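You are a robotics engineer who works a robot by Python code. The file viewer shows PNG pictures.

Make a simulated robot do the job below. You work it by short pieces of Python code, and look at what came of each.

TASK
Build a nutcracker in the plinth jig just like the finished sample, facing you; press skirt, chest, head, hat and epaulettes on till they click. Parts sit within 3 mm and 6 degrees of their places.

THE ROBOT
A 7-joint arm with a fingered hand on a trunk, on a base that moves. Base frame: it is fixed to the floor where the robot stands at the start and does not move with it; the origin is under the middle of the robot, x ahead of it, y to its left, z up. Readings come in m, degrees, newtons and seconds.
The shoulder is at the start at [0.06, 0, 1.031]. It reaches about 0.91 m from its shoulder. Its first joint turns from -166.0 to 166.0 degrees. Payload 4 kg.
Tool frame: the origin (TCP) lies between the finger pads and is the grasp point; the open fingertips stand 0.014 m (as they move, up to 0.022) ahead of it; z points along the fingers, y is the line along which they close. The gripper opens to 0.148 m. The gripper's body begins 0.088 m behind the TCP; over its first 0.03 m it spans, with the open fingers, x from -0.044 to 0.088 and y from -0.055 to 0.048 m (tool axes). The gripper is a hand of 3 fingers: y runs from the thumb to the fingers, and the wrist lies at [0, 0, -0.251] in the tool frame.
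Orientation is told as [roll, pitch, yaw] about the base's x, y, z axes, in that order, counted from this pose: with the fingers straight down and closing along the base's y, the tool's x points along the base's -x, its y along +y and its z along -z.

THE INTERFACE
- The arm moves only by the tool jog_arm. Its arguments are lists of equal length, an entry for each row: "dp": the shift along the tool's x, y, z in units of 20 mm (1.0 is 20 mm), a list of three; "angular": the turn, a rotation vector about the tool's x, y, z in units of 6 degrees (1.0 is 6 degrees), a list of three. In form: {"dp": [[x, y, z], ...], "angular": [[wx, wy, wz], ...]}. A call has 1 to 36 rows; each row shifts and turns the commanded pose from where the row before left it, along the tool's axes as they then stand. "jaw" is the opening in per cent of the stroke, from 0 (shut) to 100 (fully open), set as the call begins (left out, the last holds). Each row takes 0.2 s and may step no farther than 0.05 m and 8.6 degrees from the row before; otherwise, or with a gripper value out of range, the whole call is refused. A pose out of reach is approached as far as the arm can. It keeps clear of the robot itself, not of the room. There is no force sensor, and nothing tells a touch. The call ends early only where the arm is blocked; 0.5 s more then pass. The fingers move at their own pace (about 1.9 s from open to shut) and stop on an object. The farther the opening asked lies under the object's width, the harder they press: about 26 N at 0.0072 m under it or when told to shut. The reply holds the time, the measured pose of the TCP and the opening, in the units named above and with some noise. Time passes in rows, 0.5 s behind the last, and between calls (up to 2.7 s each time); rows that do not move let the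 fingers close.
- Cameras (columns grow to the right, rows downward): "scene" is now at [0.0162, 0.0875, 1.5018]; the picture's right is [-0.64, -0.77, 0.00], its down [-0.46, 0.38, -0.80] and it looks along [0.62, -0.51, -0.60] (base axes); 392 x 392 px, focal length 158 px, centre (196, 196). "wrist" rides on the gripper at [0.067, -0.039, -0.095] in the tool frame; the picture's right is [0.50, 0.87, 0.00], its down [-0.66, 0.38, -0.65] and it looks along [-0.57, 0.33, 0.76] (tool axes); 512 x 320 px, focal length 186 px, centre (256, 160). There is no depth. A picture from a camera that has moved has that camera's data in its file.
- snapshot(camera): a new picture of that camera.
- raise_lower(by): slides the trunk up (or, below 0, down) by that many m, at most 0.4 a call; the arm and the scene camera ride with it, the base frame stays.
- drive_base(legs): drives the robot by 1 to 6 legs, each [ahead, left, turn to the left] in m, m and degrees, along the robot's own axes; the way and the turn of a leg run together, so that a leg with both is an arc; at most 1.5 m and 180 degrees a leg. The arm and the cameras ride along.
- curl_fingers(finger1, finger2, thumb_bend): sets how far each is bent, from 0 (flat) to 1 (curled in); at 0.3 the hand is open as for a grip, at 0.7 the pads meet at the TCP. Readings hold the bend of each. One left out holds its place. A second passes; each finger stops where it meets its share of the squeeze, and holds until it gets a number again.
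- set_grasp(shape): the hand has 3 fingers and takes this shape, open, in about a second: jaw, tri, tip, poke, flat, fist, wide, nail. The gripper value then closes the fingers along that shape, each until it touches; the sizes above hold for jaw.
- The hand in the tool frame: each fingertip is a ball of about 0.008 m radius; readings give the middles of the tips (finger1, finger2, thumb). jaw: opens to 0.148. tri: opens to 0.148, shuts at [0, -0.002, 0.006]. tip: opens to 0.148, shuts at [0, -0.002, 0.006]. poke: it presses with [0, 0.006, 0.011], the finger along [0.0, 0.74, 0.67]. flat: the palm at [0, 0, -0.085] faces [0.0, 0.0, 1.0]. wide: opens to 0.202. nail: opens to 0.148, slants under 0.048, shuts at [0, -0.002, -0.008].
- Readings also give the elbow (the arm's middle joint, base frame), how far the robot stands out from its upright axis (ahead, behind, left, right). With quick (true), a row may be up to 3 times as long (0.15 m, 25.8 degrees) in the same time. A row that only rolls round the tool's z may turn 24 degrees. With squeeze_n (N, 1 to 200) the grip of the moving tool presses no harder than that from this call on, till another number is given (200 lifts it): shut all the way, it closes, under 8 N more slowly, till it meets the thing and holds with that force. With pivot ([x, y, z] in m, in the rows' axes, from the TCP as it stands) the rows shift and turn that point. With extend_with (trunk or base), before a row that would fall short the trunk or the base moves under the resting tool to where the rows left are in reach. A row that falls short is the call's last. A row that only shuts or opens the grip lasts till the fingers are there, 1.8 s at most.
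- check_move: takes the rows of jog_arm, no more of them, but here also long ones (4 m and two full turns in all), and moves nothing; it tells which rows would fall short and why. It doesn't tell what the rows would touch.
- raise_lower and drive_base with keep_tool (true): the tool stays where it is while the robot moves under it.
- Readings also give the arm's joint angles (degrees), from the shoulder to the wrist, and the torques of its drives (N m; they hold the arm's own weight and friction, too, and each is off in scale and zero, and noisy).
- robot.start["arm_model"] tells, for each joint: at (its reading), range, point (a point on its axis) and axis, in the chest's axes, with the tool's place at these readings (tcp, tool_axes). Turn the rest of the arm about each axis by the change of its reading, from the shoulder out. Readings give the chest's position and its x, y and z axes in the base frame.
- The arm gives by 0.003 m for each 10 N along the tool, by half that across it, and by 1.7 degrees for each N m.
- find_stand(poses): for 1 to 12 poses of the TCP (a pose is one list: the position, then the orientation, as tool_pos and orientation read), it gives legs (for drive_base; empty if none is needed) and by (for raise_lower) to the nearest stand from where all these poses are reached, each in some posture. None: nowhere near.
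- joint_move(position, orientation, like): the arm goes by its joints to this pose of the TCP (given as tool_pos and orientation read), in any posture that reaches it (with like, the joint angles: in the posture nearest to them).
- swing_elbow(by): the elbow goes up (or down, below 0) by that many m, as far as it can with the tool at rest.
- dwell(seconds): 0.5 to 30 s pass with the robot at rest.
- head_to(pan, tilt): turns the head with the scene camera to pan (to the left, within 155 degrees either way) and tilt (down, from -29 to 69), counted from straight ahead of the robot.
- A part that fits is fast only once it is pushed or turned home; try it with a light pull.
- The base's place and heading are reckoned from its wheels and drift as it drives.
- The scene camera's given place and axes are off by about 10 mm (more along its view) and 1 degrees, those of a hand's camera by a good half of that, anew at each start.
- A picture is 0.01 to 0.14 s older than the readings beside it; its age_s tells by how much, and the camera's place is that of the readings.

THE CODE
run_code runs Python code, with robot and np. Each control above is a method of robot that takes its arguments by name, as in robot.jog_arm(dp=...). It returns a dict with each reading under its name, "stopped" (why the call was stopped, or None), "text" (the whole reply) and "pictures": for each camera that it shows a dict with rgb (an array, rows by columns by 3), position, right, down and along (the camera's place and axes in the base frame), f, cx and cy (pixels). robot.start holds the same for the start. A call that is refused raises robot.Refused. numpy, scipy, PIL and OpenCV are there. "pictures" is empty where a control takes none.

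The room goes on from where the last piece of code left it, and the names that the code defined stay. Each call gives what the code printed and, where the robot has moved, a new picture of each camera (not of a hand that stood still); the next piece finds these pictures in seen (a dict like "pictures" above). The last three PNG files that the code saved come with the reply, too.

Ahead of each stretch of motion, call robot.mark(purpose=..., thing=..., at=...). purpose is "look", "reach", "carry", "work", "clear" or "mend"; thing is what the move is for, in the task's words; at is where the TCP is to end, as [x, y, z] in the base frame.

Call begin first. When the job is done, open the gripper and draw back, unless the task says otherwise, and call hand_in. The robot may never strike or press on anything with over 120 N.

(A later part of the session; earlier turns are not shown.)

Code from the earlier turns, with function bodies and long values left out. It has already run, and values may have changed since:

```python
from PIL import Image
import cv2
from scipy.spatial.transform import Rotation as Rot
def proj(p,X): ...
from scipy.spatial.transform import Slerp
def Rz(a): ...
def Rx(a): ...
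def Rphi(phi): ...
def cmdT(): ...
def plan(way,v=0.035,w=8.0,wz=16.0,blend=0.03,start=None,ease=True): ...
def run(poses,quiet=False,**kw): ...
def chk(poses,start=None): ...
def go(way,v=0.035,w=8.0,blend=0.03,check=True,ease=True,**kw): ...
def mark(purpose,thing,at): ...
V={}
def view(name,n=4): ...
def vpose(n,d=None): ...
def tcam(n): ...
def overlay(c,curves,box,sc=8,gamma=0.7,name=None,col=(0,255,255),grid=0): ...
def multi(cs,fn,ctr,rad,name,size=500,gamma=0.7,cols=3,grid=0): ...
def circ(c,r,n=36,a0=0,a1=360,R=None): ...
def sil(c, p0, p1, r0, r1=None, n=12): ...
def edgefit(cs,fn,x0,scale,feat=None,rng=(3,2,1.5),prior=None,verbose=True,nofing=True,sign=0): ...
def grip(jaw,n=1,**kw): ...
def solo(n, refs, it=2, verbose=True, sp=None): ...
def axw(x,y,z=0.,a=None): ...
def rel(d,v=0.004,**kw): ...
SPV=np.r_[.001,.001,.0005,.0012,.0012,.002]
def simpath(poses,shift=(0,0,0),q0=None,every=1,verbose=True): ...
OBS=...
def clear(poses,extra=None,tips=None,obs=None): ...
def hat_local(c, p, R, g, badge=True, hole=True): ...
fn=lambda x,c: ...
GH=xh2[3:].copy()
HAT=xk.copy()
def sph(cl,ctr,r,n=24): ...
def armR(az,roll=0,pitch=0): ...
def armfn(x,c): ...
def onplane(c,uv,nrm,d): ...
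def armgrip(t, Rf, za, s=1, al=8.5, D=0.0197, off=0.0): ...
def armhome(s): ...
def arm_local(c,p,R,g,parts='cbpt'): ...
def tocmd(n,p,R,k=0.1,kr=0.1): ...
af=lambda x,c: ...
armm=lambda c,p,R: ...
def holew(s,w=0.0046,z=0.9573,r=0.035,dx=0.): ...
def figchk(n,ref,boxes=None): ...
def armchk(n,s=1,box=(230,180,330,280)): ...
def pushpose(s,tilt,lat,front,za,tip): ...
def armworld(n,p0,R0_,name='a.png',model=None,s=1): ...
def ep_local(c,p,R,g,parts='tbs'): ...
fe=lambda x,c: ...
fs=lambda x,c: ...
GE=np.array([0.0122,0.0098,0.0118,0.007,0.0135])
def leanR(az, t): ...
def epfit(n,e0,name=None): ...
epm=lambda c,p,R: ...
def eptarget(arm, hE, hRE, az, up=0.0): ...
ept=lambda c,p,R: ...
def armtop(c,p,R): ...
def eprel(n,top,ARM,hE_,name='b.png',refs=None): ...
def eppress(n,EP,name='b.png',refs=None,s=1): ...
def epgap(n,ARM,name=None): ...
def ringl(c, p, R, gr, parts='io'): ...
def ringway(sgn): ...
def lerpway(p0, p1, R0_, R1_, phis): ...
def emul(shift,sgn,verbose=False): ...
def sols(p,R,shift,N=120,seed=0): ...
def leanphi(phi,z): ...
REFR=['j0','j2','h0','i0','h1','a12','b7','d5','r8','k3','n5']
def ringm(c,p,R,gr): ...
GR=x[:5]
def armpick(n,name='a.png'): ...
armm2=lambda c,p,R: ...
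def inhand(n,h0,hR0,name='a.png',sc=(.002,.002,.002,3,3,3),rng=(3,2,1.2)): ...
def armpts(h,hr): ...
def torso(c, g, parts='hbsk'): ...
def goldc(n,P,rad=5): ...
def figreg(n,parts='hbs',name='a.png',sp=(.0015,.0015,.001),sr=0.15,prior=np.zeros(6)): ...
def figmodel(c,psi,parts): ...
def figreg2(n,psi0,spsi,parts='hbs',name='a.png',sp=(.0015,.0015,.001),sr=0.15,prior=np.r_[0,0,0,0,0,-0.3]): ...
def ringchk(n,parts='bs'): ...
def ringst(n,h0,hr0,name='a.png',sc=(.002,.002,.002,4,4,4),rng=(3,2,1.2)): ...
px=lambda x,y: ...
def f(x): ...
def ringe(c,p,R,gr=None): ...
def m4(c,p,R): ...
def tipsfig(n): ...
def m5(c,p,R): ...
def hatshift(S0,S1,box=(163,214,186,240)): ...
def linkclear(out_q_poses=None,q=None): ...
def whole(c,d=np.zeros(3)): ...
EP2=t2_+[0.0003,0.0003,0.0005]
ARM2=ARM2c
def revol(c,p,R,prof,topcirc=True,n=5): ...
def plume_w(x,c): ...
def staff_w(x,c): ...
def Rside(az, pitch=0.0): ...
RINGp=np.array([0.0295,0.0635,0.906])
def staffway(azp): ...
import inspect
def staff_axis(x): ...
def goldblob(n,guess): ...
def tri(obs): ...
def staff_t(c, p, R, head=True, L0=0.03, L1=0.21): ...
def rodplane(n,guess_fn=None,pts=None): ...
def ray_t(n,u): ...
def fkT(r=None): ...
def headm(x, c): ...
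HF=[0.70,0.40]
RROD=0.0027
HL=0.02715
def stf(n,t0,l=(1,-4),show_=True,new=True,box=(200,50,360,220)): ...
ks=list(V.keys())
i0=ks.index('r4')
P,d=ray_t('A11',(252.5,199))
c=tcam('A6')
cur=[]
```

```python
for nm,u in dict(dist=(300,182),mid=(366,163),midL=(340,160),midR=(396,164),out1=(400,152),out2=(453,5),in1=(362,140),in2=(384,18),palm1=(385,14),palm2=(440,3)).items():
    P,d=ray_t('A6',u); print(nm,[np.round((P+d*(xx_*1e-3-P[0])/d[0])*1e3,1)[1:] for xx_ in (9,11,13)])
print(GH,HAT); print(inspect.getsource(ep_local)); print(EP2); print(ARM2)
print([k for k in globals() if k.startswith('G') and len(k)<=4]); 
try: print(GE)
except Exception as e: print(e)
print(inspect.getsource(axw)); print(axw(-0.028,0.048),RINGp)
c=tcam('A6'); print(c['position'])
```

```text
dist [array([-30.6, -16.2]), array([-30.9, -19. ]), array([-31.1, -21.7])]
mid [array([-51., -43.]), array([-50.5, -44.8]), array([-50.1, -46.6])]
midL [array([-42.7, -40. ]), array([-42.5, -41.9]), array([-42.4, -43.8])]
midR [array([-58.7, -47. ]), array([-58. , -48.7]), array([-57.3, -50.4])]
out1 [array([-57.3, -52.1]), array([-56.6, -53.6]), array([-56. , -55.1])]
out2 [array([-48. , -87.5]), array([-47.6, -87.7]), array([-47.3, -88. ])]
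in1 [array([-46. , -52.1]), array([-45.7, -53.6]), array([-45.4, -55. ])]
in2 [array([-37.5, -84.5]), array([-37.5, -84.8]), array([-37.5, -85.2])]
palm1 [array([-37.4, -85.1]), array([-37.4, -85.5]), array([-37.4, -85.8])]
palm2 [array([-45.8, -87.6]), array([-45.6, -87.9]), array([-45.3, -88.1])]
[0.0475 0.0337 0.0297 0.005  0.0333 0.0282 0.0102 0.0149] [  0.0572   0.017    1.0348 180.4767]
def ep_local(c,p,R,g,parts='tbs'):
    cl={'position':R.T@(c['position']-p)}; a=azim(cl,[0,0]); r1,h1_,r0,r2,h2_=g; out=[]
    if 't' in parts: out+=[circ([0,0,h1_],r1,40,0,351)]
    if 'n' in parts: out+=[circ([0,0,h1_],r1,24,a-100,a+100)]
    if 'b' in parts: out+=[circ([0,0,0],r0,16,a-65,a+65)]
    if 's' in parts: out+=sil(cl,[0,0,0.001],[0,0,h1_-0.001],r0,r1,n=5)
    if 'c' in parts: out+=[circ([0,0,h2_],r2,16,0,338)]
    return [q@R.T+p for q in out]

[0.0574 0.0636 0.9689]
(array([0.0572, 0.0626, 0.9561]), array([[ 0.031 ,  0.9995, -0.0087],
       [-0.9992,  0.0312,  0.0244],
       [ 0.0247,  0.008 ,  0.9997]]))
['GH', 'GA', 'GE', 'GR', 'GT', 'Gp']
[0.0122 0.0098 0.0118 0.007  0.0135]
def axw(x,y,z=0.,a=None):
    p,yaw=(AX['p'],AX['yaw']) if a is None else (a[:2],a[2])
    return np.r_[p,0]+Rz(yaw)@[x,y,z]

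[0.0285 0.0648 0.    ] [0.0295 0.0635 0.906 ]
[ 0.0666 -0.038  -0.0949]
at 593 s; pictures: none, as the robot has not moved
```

```python
p,R=vpose('A11'); TOP=p+R@np.array([0.0134,-0.0046,0.017]); 
P,d=ray_t('A11',(329.5,81.5)); HOLD=p+R@(P+d*(-0.163-P[0])/d[0]); sa=(TOP-HOLD)/np.linalg.norm(TOP-HOLD)
print(TOP,HOLD,np.degrees(sa))
TH=11.
Rdest=leanphi(1,[-np.sin(np.radians(TH))*np.cos(np.radians(121)),-np.sin(np.radians(TH))*np.sin(np.radians(121)),-np.cos(np.radians(TH))])
def alignz(a):
    v_=np.cross([0,0,1],a); n=np.linalg.norm(v_); return Rot.from_rotvec(v_/max(n,1e-9)*np.arctan2(n,a[2])).as_matrix()
DPH=25
Rpick=alignz(sa)@Rz(DPH)@Rdest
CT=TOP-0.0145*sa; Ppick=CT-Rpick@[0,0,0.006]
print(Ppick,Rpick[:,2])
p,R=cmdT()
Rm=Slerp([0,1],Rot.from_matrix([R,Rpick]))
way=[(p-0.016*R[:,2]+[0,0,0.004],R),(p-0.022*R[:,2]+[0,0,0.05],Rm(0.25).as_matrix()),(Ppick+[-0.006,0.012,0.085],Rm(0.7).as_matrix()),(Ppick+0.06*sa,Rpick)]
ps=[(p,R)]+plan(way,v=0.014,w=7.5,blend=0.012)
OB=dict(OBS); OB['staff']=(TOP[:2],0.009,0.74,TOP[2]+0.002)
tips20=[[0.02,0.0115,0.006],[-0.02,0.0115,0.006],[0,-0.023,0.006]]
print(len(ps)); clear(ps[4:],tips=tips20,obs=OB); print(chk(ps))
out=simpath(ps,every=3); linkclear(out)
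# the carry and the way down at the figure
RP=np.array([0.029,0.064,0])
ps2=plan([(Ppick,Rpick),(Ppick+[0,0,0.07],Rpick),(np.r_[0.12,-0.26,1.13],Rz(12)@Rdest),(np.r_[-0.04,-0.04,1.15],Rdest),(RP+[-0.02,0.01,1.15],Rdest),(RP+[0,0,1.13],Rdest),(RP+[0,0,0.993],Rdest)],start=ps[-1])
out2=simpath(ps2,q0=out[-1][0],every=3); linkclear(out2); print(chk(ps+ps2))
```

```text
[ 0.2388 -0.4492  0.9653] [ 0.2384 -0.4424  0.7889] [ 0.1225 -2.2048 57.2532]
[ 0.2378 -0.4483  0.9567] [ 0.1561 -0.0688 -0.9853]
23
   body (0.1396, 0, [0.0, 0.0, -0.245])
   head (0.1383, 0, [0.0, 0.0, -0.245])
   beard (0.1776, 0, [0.0, 0.0, -0.245])
   handle (0.1449, 0, [0.0, 0.0, -0.245])
   sample (0.0611, 1, [0.0, 0.0, -0.245])
   sample top (0.0792, 2, [0.0, 0.0, -0.245])
   hat (0.138, 0, [0.0, 0.0, -0.245])
   arm1 (0.1212, 0, [0.0, 0.0, -0.245])
   jig (0.2236, 0, [0.0, 0.0, -0.245])
   wall (0.1505, 9, [0.0, 0.0, -0.245])
   staff (0.0196, 0, [0.0, -0.023, 0.006])
   rack (0.1197, 0, [-0.042, 0.024, -0.035])
   sample plume (0.1032, 2, [0.0, 0.0, -0.245])
   arm2 (0.203, 0, [0.0, 0.0, -0.245])
   ring (0.2372, 0, [0.0, 0.0, -0.245])
   plume (0.1215, 0, [-0.042, 0.024, -0.035])
every row is in reach
0 [ 0.226 -0.435  0.956] [  -9   58  -21  121 -114   73  -86] e 0.0 elbow [ 0.082 -0.105  1.261] wrist [ 0.131 -0.202  0.955]
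3 [ 0.219 -0.418  0.972] [ -10   52  -18  121 -106   71  -88] e 0.0 elbow [ 0.063 -0.103  1.295] wrist [ 0.146 -0.179  0.989]
6 [ 0.218 -0.415  1.001] [-10  42 -18 116 -88  61 -95] e 0.0 elbow [ 0.028 -0.109  1.341] wrist [ 0.189 -0.175  1.067]
9 [ 0.222 -0.421  1.016] [  -3   36  -14  107  -70   58 -103] e 0.0 elbow [ 0.005 -0.138  1.367] wrist [ 0.226 -0.201  1.136]
12 [ 0.226 -0.428  1.028] [   6   32   -9   98  -52   57 -110] e 0.0 elbow [-0.013 -0.169  1.38 ] wrist [ 0.247 -0.247  1.2  ]
15 [ 0.231 -0.436  1.04 ] [  16   30   -5   91  -34   57 -116] e 0.0 elbow [-0.028 -0.199  1.386] wrist [ 0.249 -0.306  1.253]
18 [ 0.235 -0.443  1.03 ] [  27   30    0   87  -18   56 -117] e 0.0 elbow [-0.039 -0.233  1.385] wrist [ 0.232 -0.371  1.27 ]
21 [ 0.238 -0.45   1.018] [  38   31    5   86   -3   53 -119] e 0.0 elbow [-0.054 -0.265  1.382] wrist [ 0.203 -0.427  1.265]
22 [ 0.238 -0.451  1.017] [  39   32    5   86   -1   53 -119] e 0.0 elbow [-0.056 -0.269  1.382] wrist [ 0.199 -0.433  1.264]
links {'hat': 0.085, 'sample top': 0.08, 'sample plume': 0.104, 'sample': 0.063, 'staff': 0.206, 'plume': 0.207}
0 [ 0.238 -0.45   0.998] [  39   33    5   88   -1   50 -119] e 0.0 elbow [-0.052 -0.272  1.377] wrist [ 0.199 -0.433  1.245]
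3 [ 0.236 -0.445  1.015] [  38   31    5   88   -1   52 -119] e 0.0 elbow [-0.058 -0.266  1.384] wrist [ 0.197 -0.427  1.262]
6 [ 0.193 -0.377  1.066] [  34   16    5  101   -3   53 -108] e 0.0 elbow [-0.113 -0.21   1.428] wrist [ 0.156 -0.352  1.313]
9 [ 0.144 -0.298  1.109] [ 29   1   8 113  -5  57 -94] e 0.0 elbow [-0.182 -0.158  1.45 ] wrist [ 0.11  -0.266  1.355]
12 [ 0.089 -0.217  1.134] [ 23 -13  12 121  -5  63 -79] e 0.0 elbow [-0.254 -0.12   1.45 ] wrist [ 0.058 -0.181  1.38 ]
15 [ 0.029 -0.135  1.141] [ 17 -25  20 128  -1  69 -64] e 0.0 elbow [-0.321 -0.1    1.434] wrist [ 0.001 -0.096  1.387]
18 [-0.029 -0.052  1.149] [ 14 -33  32 129   7  77 -48] e 0.0 elbow [-0.37  -0.087  1.412] wrist [-0.054 -0.012  1.395]
21 [-0.006  0.04   1.15 ] [ 15 -20  51 117   4  77 -28] e 0.0 elbow [-0.303 -0.092  1.438] wrist [-0.03   0.081  1.396]
24 [0.029 0.064 1.095] [ 18  -3  64 118  -8  67 -12] e 0.0 elbow [-0.213 -0.111  1.451] wrist [0.004 0.105 1.341]
27 [0.029 0.064 1.003] [  8  12  61 127 -26  54   8] e 0.0 elbow [-0.128 -0.124  1.439] wrist [0.004 0.105 1.249]
28 [0.029 0.064 0.993] [  7  14  60 128 -28  53  10] e 0.0 elbow [-0.119 -0.123  1.436] wrist [0.004 0.105 1.239]
links {'hat': 0.124, 'sample top': 0.237, 'sample plume': 0.238, 'sample': 0.273, 'staff': 0.205, 'plume': 0.367}
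every row is in reach
at 593 s; pictures: scene, wrist
```

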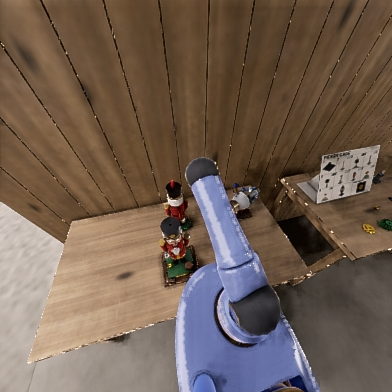

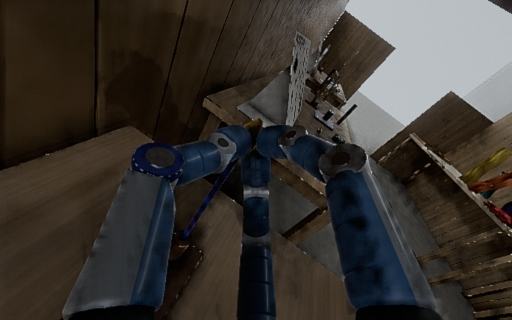

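```python
mark('mend','staff',Ppick)
r=run(ps,jaw=21); linkclear(); print(r['fingertips'])
view('B0',n=8)
solo('B0',REFR+['s0','z1'],sp=SPV*3)
def staff_m(x,c):
    # x: top xyz, holder xy (at z=0.789)
    p=np.array(x[:3]); a=p-np.r_[x[3:5],0.789]; a/=np.linalg.norm(a); R=alignz(a)
    prof=[(-HL,0.0033),(-HL*HF[0],0.00743),(-HL*HF[1],0.0071),(0,0.0018)]
    return revol(c,p,R,prof,False,6)+sil(c,p-0.17*a,p-0.04*a,RROD,n=30)+[circ([0,0,0],0.0018,8,0,315)@R.T+p]
x0=np.r_[TOP,HOLD[:2]]
multi(['B0'],lambda c:staff_m(x0,c),TOP-[0,0,0.04],0.07,'b.png',size=1000)
```

```text
t 598.2 T [ 0.238  -0.4508  1.0135] rpy [-3.  -9.2 -4. ] phi 26.0 err mm [ 0.  -0.2 -3.2] deg [ 0.33  0.02 -0.02] w 0.03 stop None
  q [40.2, 31.9, 7.1, 86.1, -2.2, 52.7, -118.7] tau [0.13, -21.8, 0.46, -6.69, 0.06, -0.17, -0.08] bend [0.62, 0.62, 0.62]
links {'hat': 0.225, 'sample top': 0.356, 'sample plume': 0.355, 'sample': 0.37, 'staff': 0.244, 'plume': 0.408}
[[0.0202, 0.0114, 0.005], [-0.0199, 0.0115, 0.0061], [-0.0003, -0.0236, 0.0056]]
B0 mount [ 0.067  -0.0382 -0.0958] [-36.85 -21.23  57.33] | vs cmd [ 0.0674 -0.0387 -0.0925] [-37.11 -21.05  57.48]
B0 matches [('j0', 12), ('j2', 15), ('h0', 5), ('i0', 21), ('h1', 3), ('a12', 15), ('b7', 16), ('d5', 16), ('r8', 39), ('k3', 33), ('n5', 33), ('s0', 38), ('z1', 49)] d [-3.15 -0.6   0.36] [-0.03 -0.08 -0.32] rms 0.19 pose [ 0.2348 -0.4511  1.0141]
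at 598 s; pictures: scene, wrist, b.png
```

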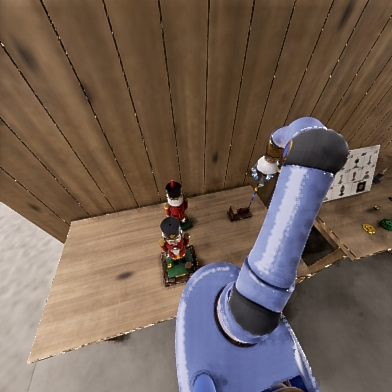

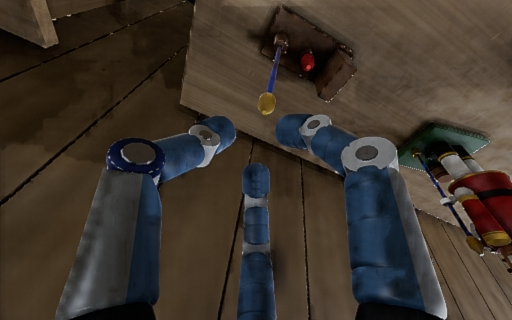

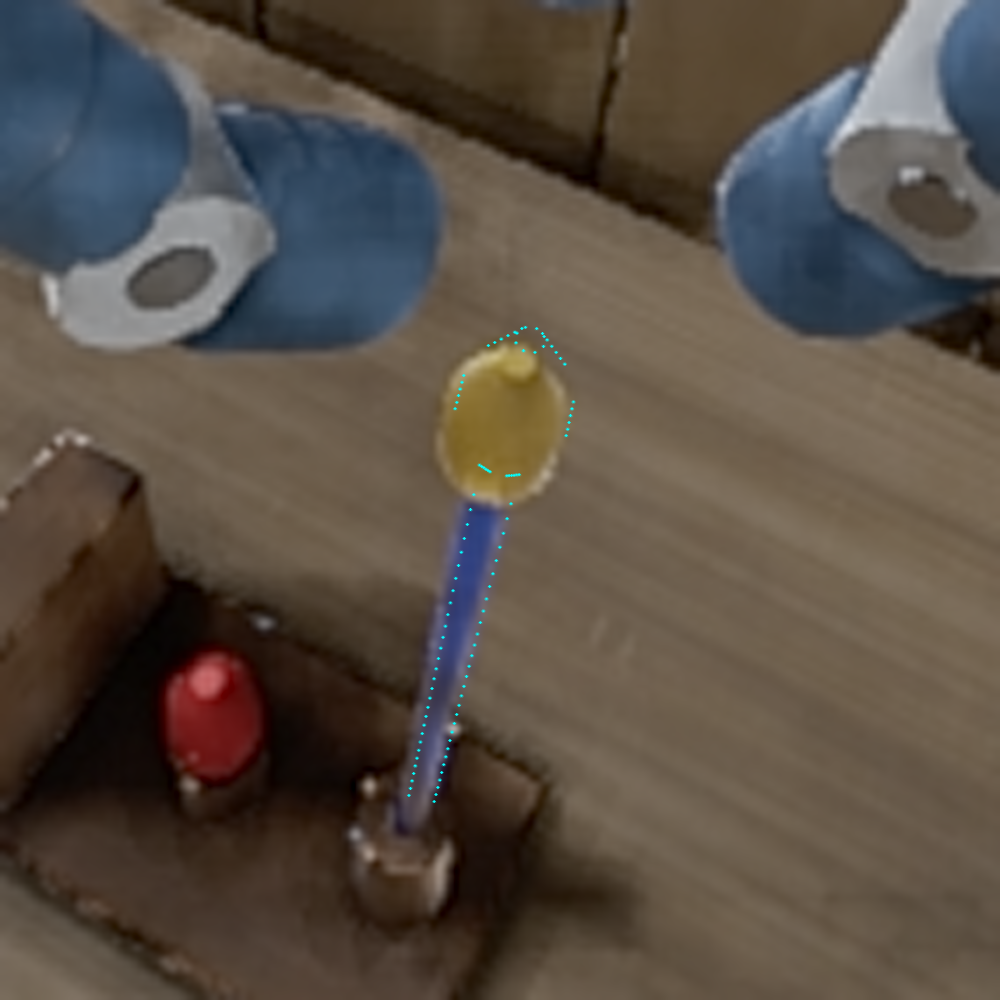

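```python
from scipy.spatial import ConvexHull
def hullcurve(c,P,n=40):
    uv=proj(c,P); h=ConvexHull(uv).vertices; Q=P[h]; U=uv[h]; ctr=U.mean(0); out=[]
    ang=np.arctan2(*(U-ctr).T[::-1]); o=np.argsort(ang); ang=ang[o]; Q=Q[o]; U=U[o]
    for t in np.linspace(-np.pi,np.pi,n,endpoint=False):
        j=np.searchsorted(ang,t)%len(ang); i=j-1; d=np.array([np.cos(t),np.sin(t)])
        a=U[i]-ctr; b=U[j]-ctr; den=(b-a)[0]*d[1]-(b-a)[1]*d[0]; s=-(a[0]*d[1]-a[1]*d[0])/den if abs(den)>1e-9 else 0
        out.append(Q[i]+(Q[j]-Q[i])*np.clip(s,0,1))
    return np.array(out)
def headpts(p,R):
    prof=[(-HL,0.0033),(-HL*HF[0],0.00743),(-HL*HF[1],0.0071),(0,0.0018)]
    return np.vstack([circ([0,0,z],r_,48,0,352.5) for z,r_ in prof])@R.T+p
def staff_m(x,c):
    p=np.array(x[:3]); a=p-np.r_[x[3:5],0.789]; a/=np.linalg.norm(a); R=alignz(a)
    return [hullcurve(c,headpts(p,R))]+sil(c,p-0.17*a,p-0.04*a,RROD,n=30)
x0=np.r_[TOP+[-0.003,-0.0006,0.001],HOLD[:2]+[-0.003,-0.0006]]
xb=edgefit(['B0'],staff_m,x0,[.003,.003,.002,.002,.002],rng=(3,2,1.5))
def pickpose(xb,h):
    a=xb[:3]-np.r_[xb[3:5],0.789]; a/=np.linalg.norm(a); R=alignz(a)@Rz(DPH)@Rdest
    return xb[:3]-0.0145*a-R@[0,0,0.006]+h*a,R,a
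pt,Rt,a=pickpose(xb,0.022); print(pt,np.degrees(a))
pc_,Rc_=tocmd('B0',pt,Rt); print(pc_)
r=go([(pc_,Rc_)],v=0.012)
view('B1',n=8); solo('B1',['B0']+REFR+['s0','z1'],sp=SPV*3)
xb=edgefit(['B0','B1'],staff_m,xb,[.003,.003,.004,.002,.002],rng=(3,2,1.5))
multi(['B0','B1'],lambda c:staff_m(xb,c),xb[:3]-[0,0,0.04],0.06,'b.png',size=900)
p,R=vpose('B1'); print('top in tool',R.T@(xb[:3]-p)*1e3)
```

```text
fit [ 0.2321 -0.45    0.9705  0.2321 -0.4425] sd [0.0009 0.0004 0.0014 0.0017 0.0005] rms 0.67
[ 0.2312 -0.4499  0.9839] [ 0.032  -2.3567 57.2473]
[ 0.2341 -0.4495  0.9862]
t 599.6 T [ 0.2342 -0.4507  0.9827] rpy [-3.  -9.1 -3.4] phi 26.6 err mm [ 0.1 -1.2 -3.5] deg [0.42 0.21 0.28] w 0.03 stop None
  q [40.5, 33.6, 7.2, 89.2, -2.5, 48.0, -119.3] tau [-0.18, -21.3, 0.32, -6.54, -0.04, -0.17, 0.0] bend [0.62, 0.62, 0.62]
B1 mount [ 0.0671 -0.0369 -0.0959] [-36.93 -21.44  57.3 ] | vs cmd [ 0.067  -0.0389 -0.0924] [-37.25 -20.95  57.26]
B1 matches [('B0', 94), ('j0', 6), ('j2', 13), ('h0', 5), ('i0', 20), ('h1', 6), ('a12', 8), ('b7', 19), ('d5', 10), ('r8', 31), ('k3', 30), ('n5', 31), ('s0', 34), ('z1', 37)] d [-2.82 -0.19  0.19] [-0.03 -0.05 -0.31] rms 0.18 pose [ 0.2313 -0.45    0.9833]
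fit [ 0.2308 -0.4507  0.9728  0.2301 -0.4433] sd [0.0005 0.0002 0.0006 0.0015 0.0004] rms 0.56
top in tool [ 2.2184 -0.2163 10.2821]
at 600 s; pictures: scene, wrist, b.png
```

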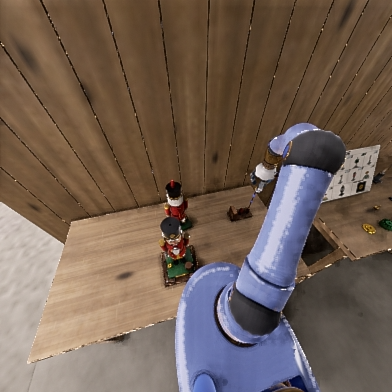

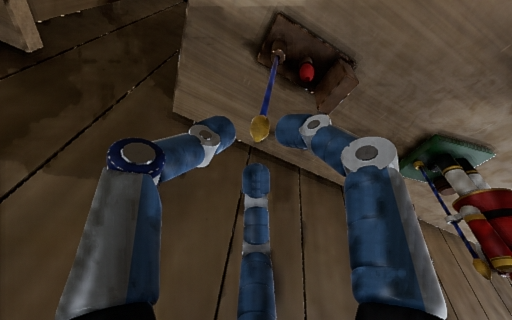

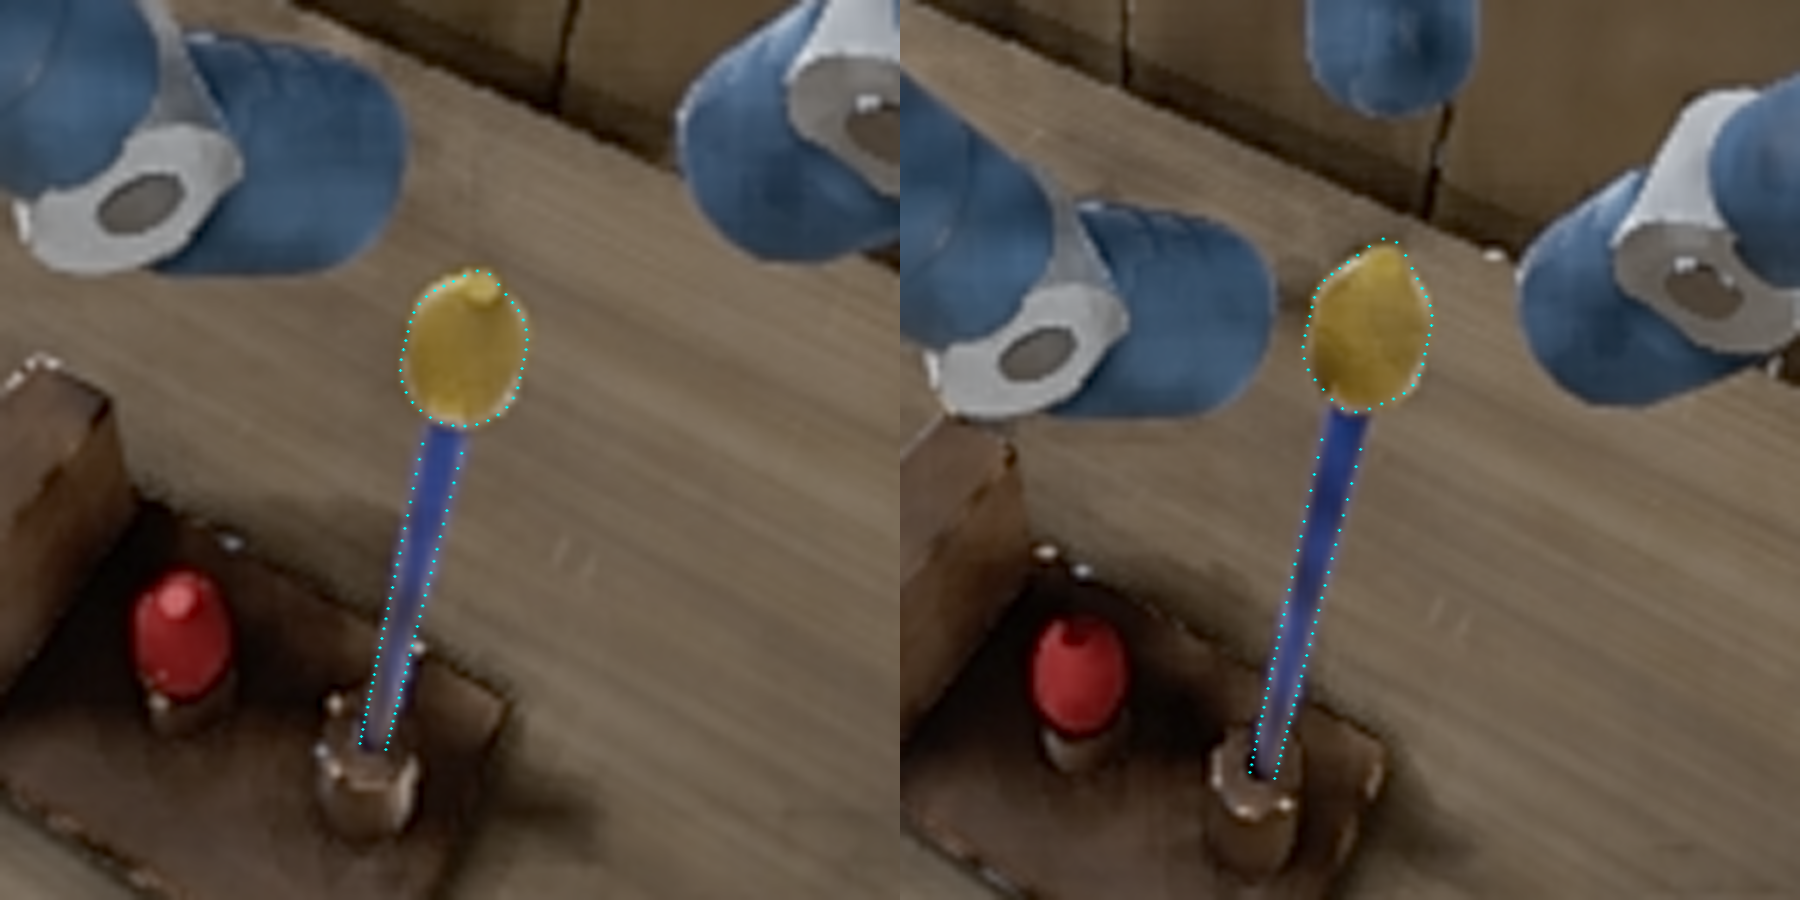

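```python
x0=xb.copy(); x0[2]=0.970; x0[0]+=0.0015; x0[1]+=0.0007
xb=edgefit(['B0','B1'],staff_m,x0,[.003,.003,.0001,.002,.002],rng=(2,1.5))
pt,Rt,a=pickpose(xb,0.0); print(pt,np.degrees(a))
pc_,Rc_=tocmd('B1',pt,Rt,k=0); print(pc_)
r=go([(pc_,cmdT()[1])],v=0.009)
view('B2',n=8); solo('B2',['B0','B1']+REFR+['s0','z1'],sp=SPV*3)
xb2=edgefit(['B0','B1','B2'],staff_m,xb,[.003,.003,.004,.002,.002],rng=(3,2,1.5))
multi(['B2'],lambda c:staff_m(xb2,c),xb[:3]-[0,0,0.04],0.07,'b.png',size=1000)
p,R=vpose('B2')
for x_ in (xb,xb2):
    a=pickpose(x_,0)[2]; print('top in tool',R.T@(x_[:3]-p)*1e3,'belly',R.T@(x_[:3]-0.015*a-p)*1e3)
```

```text
fit [ 0.2327 -0.4498  0.97    0.2281 -0.4438] sd [0.0002 0.0001 0.0001 0.0014 0.0004] rms 0.57
[ 0.2315 -0.4489  0.9615] [ 1.4352 -1.8943 57.2465]
[ 0.2342 -0.4484  0.9643]
t 600.7 T [ 0.2358 -0.449   0.9616] rpy [-3.  -9.1 -3.5] phi 26.5 err mm [ 1.5 -0.6 -2.7] deg [0.42 0.21 0.18] w 0.03 stop None
  q [40.3, 35.3, 7.1, 90.4, -2.8, 45.1, -119.0] tau [0.03, -22.23, 0.32, -6.07, -0.02, -0.3, -0.07] bend [0.62, 0.62, 0.62]
B2 mount [ 0.0664 -0.0382 -0.0956] [-36.87 -21.43  57.38] | vs cmd [ 0.0649 -0.0394 -0.0926] [-37.15 -20.98  57.42]
B2 matches [('B0', 81), ('B1', 81), ('j0', 9), ('j2', 11), ('h0', 4), ('i0', 18), ('h1', 5), ('a12', 6), ('b7', 15), ('d5', 11), ('r8', 25), ('k3', 27), ('n5', 26), ('s0', 25), ('z1', 32)] d [-3.29 -0.07  0.44] [-0.05  0.02 -0.19] rms 0.16 pose [ 0.2328 -0.4489  0.9623]
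fit [ 0.2318 -0.4503  0.9714  0.2278 -0.4439] sd [0.0004 0.0001 0.0004 0.0014 0.0004] rms 0.61
top in tool [-1.1959 -1.3329 -7.5527] belly [ 1.5797 -0.0642  7.1335]
top in tool [-0.6284 -1.9399 -9.0515] belly [ 2.1061 -0.6359  5.6394]
at 601 s; pictures: scene, wrist, b.png
```

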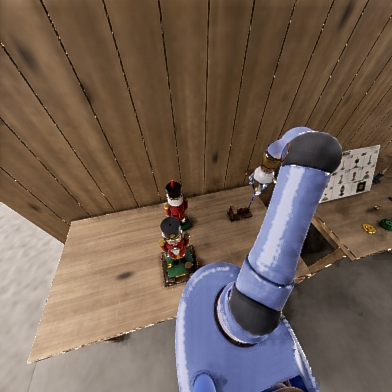

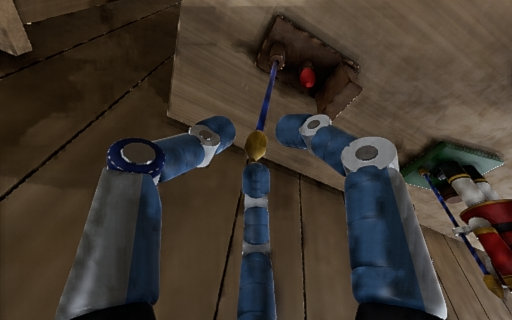

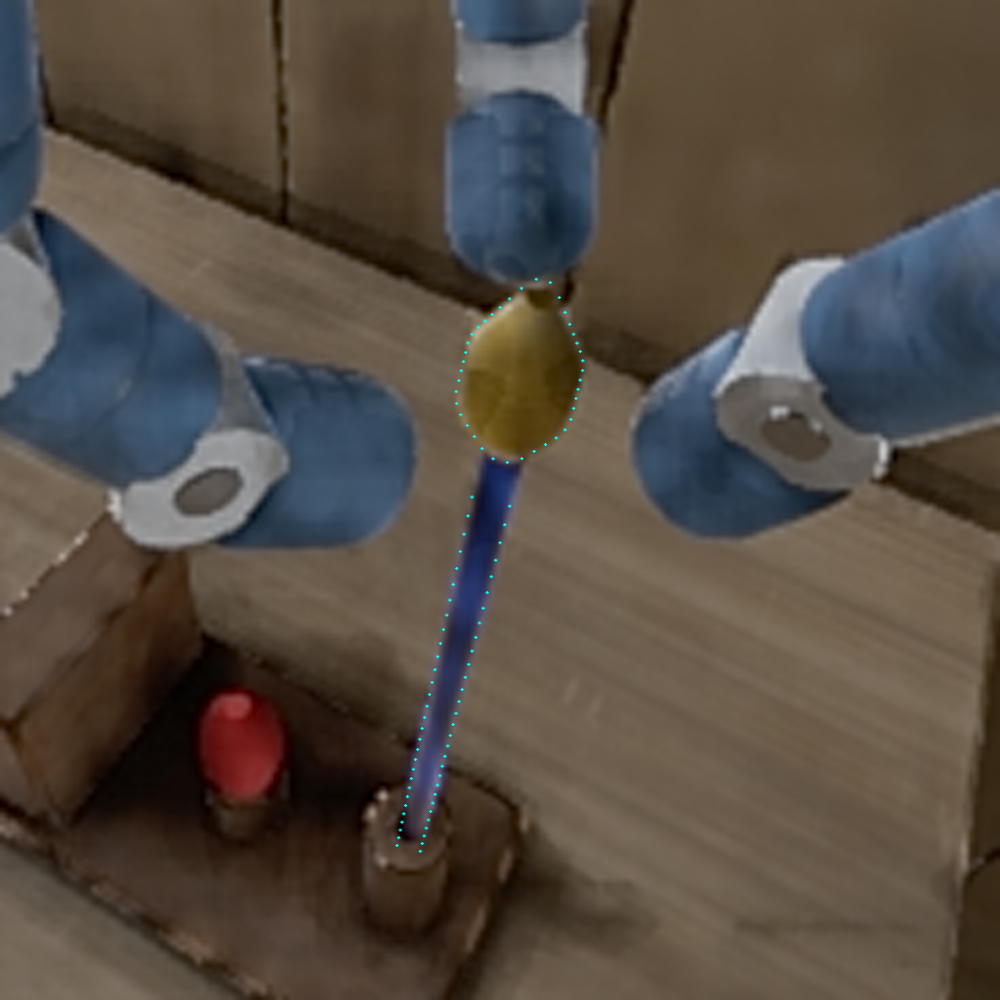

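```python
r=rel([-0.0006,0,-0.0022],v=0.004)
r=grip(0,n=1,squeeze_n=4)
r=grip(0,n=3)
view('B3',n=8)
def staffT(x,c,L=None):
    # tool frame: x = top xyz, direction slopes dx/dz, dy/dz
    p=np.array(x[:3]); a=-np.r_[x[3],x[4],1.]; a/=np.linalg.norm(a); R=Rx(180)@alignz(Rx(180)@a)
    return [hullcurve(c,headpts(p,R))]+sil(c,p-(L or 0.16)*a,p-0.045*a,RROD,n=30)
p,R=vpose('B2'); a=R.T@pickpose(xb,0)[2]; xt=np.r_[-0.015*np.array([-a[0],-a[1]]),-0.010,a[0]/a[2],a[1]/a[2]]; print(xt)
c=tcam('B3'); tips=np.array(V['B3']['r']['fingertips'])
overlay(c,staffT(xt,c)+[sph(c,t,0.0075) for t in tips],(200,130,310,275),7,gamma=0.55,grid=10,name='b.png');
```

```text
t 601.6 T [ 0.2328 -0.449   0.9588] rpy [-3.1 -9.1 -3.5] phi 26.5 err mm [-0.8 -0.6 -3.3] deg [0.32 0.21 0.17] w 0.03 stop None
  q [40.4, 35.4, 7.1, 90.9, -2.8, 44.5, -119.1] tau [-0.1, -22.25, 0.34, -5.9, -0.04, -0.35, -0.05] bend [0.62, 0.62, 0.62]
t 603.1 T [ 0.2327 -0.449   0.9589] rpy [-3.1 -9.1 -3.5] phi 26.5 err mm [-0.9 -0.6 -3.2] deg [0.32 0.21 0.17] w 0.0114 stop None
  q [40.4, 35.4, 7.1, 90.9, -2.8, 44.5, -119.1] tau [-0.2, -21.76, 0.24, -6.38, -0.07, -0.21, -0.03] bend [0.67, 0.67, 0.67]
  tips [[0.0119, 0.0068, 0.0064], [-0.0119, 0.0073, 0.0059], [0.0003, -0.0128, 0.0061]]
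t 603.7 T [ 0.2328 -0.449   0.9589] rpy [-3.1 -9.1 -3.5] phi 26.5 err mm [-0.8 -0.6 -3.2] deg [0.32 0.21 0.17] w 0.0122 stop None
  q [40.4, 35.4, 7.1, 90.9, -2.8, 44.5, -119.1] tau [-0.13, -22.23, 0.3, -6.15, -0.04, -0.32, -0.03] bend [0.67, 0.67, 0.67]
  tips [[0.0119, 0.0068, 0.0064], [-0.013, 0.0073, 0.005], [0.0, -0.0124, 0.0058]]
B3 mount [ 0.0664 -0.0385 -0.0933] [-37.   -21.35  57.38] | vs cmd [ 0.0672 -0.0397 -0.0903] [-37.2  -20.94  57.4 ]
[-0.0028 -0.0013 -0.01    0.189   0.0864]
at 604 s; pictures: scene, wrist, b.png
```

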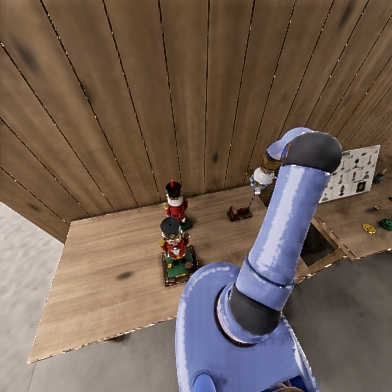

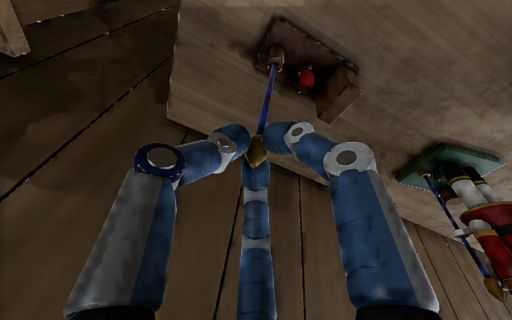

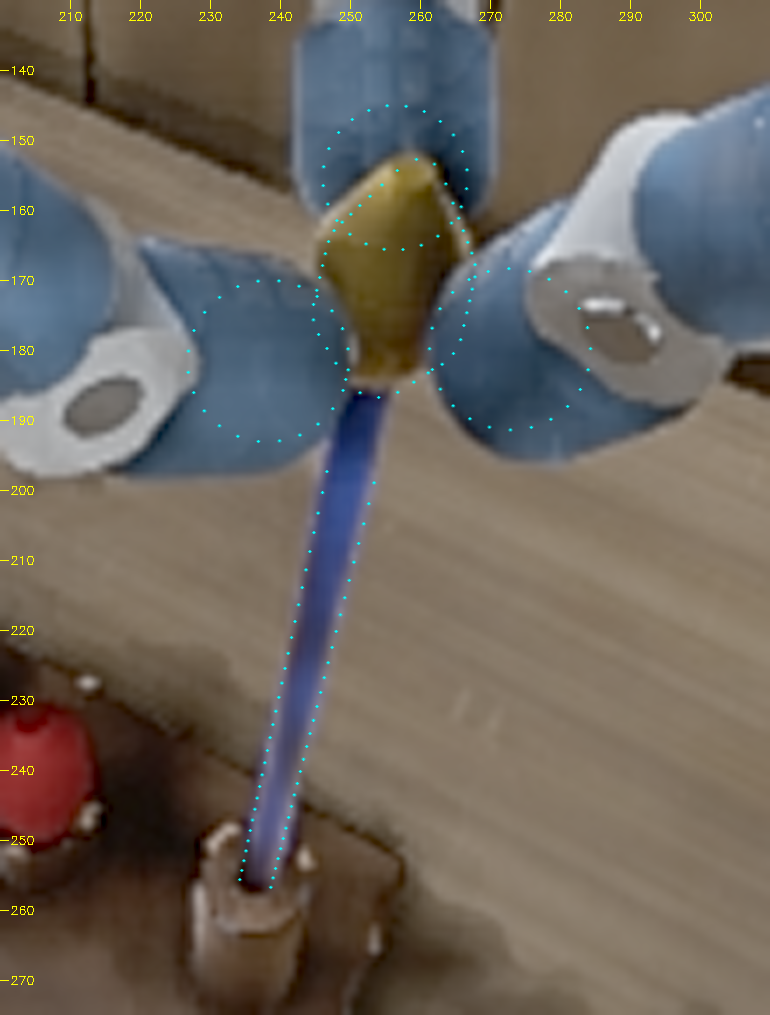

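```python
a=pickpose(xb,0)[2]; a=a+[-0.01,0,0]; a/=np.linalg.norm(a)
mark('carry','staff',[0.029,0.064,0.995])
r=go([(cmdT()[0]+0.022*a,None)],v=0.007)
view('B4',n=8); print(r['fingertips'])
ims=[]
for n in ('B3','B4'):
    c=tcam(n); ims.append(overlay(c,staffT(xt,c),(200,130,310,295),6,gamma=0.55,grid=10))
Image.fromarray(np.hstack(ims)).save('b.png')
```

```text
t 604.9 T [ 0.2345 -0.4507  0.9805] rpy [-3.1 -9.1 -3.5] phi 26.5 err mm [ 0.5 -1.6 -3.6] deg [0.32 0.21 0.17] w 0.0124 stop None
  q [40.7, 33.8, 7.3, 89.2, -2.7, 47.8, -119.3] tau [-0.3, -21.05, 0.31, -6.61, -0.05, -0.17, -0.02] bend [0.67, 0.67, 0.67]
B4 mount [ 0.0661 -0.0386 -0.0952] [-37.19 -21.33  57.33] | vs cmd [ 0.0656 -0.0406 -0.0915] [-37.39 -20.92  57.36]
[[0.0119, 0.0068, 0.0064], [-0.013, 0.0073, 0.005], [0.0, -0.0124, 0.0058]]
at 605 s; pictures: scene, wrist, b.png
```

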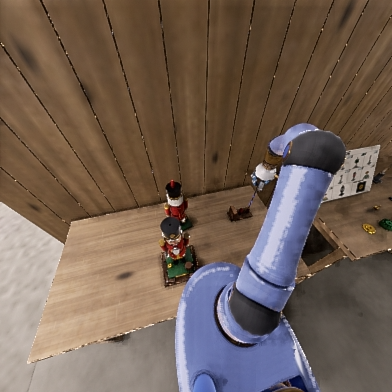

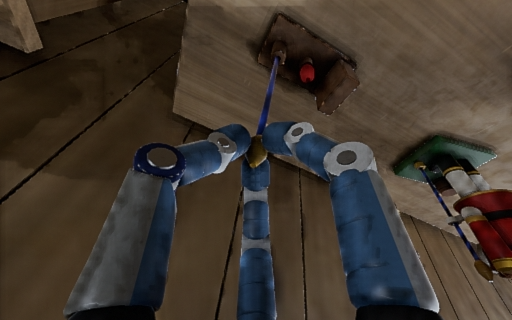

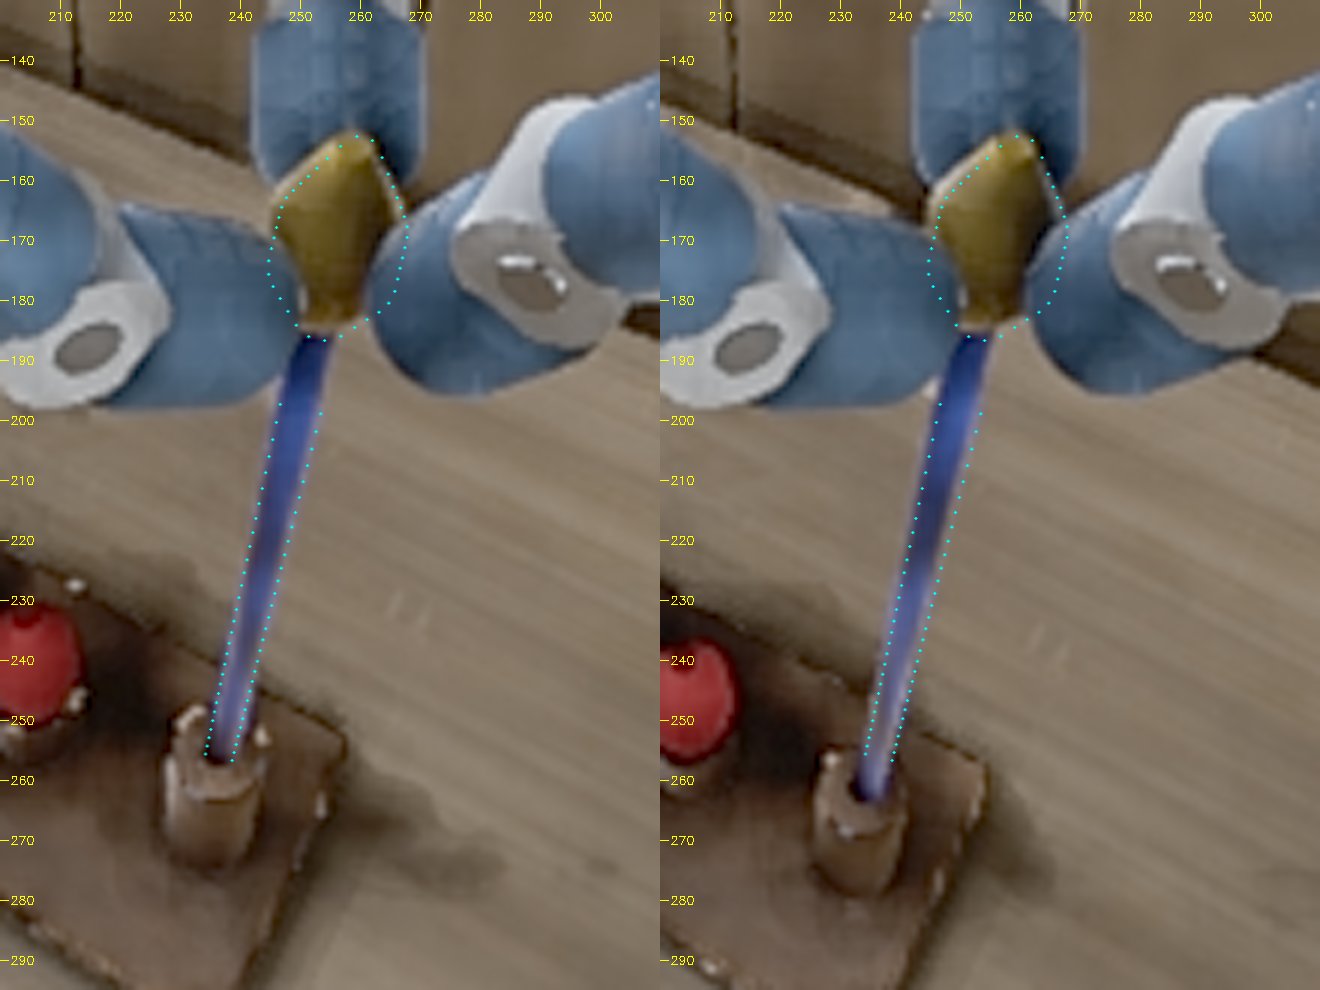

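```python
r=go([(cmdT()[0]+0.034*a,None)],v=0.009)
view('B5',n=8); print(r['fingertips']); solo('B5',['B0','B1']+REFR+['s0','z1'],sp=SPV*3)
ims=[]
for n in ('B4','B5'):
    c=tcam(n); ims.append(overlay(c,staffT(xt,c),(200,130,310,295),6,gamma=0.55,grid=10))
ims.append(cv2.resize(overlay(tcam('B5'),[],(215,240,255,300),16.5,gamma=0.6,grid=5),(660,990)))
Image.fromarray(np.hstack(ims)).save('b.png')
```

```text
t 606.5 T [ 0.2351 -0.4523  1.0162] rpy [-3.1 -9.1 -3.5] phi 26.5 err mm [ 0.6 -2.  -1.9] deg [0.32 0.21 0.17] w 0.0118 stop None
  q [40.8, 31.6, 7.7, 86.4, -2.5, 52.8, -119.3] tau [-0.03, -20.81, 0.32, -6.71, -0.04, -0.27, -0.05] bend [0.67, 0.66, 0.67]
B5 mount [ 0.067  -0.0368 -0.0946] [-37.03 -21.41  57.3 ] | vs cmd [ 0.0661 -0.0394 -0.0925] [-37.23 -21.    57.32]
[[0.0119, 0.0068, 0.0064], [-0.0112, 0.0075, 0.0057], [0.0009, -0.0122, 0.0048]]
B5 matches [('B0', 110), ('B1', 99), ('j0', 18), ('j2', 24), ('h0', 7), ('i0', 22), ('h1', 6), ('a12', 19), ('b7', 20), ('d5', 21), ('r8', 53), ('k3', 35), ('n5', 39), ('s0', 51), ('z1', 57)] d [-2.69  0.19 -0.  ] [ 0.01 -0.05 -0.24] rms 0.13 pose [ 0.2326 -0.4511  1.0159]
at 606 s; pictures: scene, wrist, b.png
```

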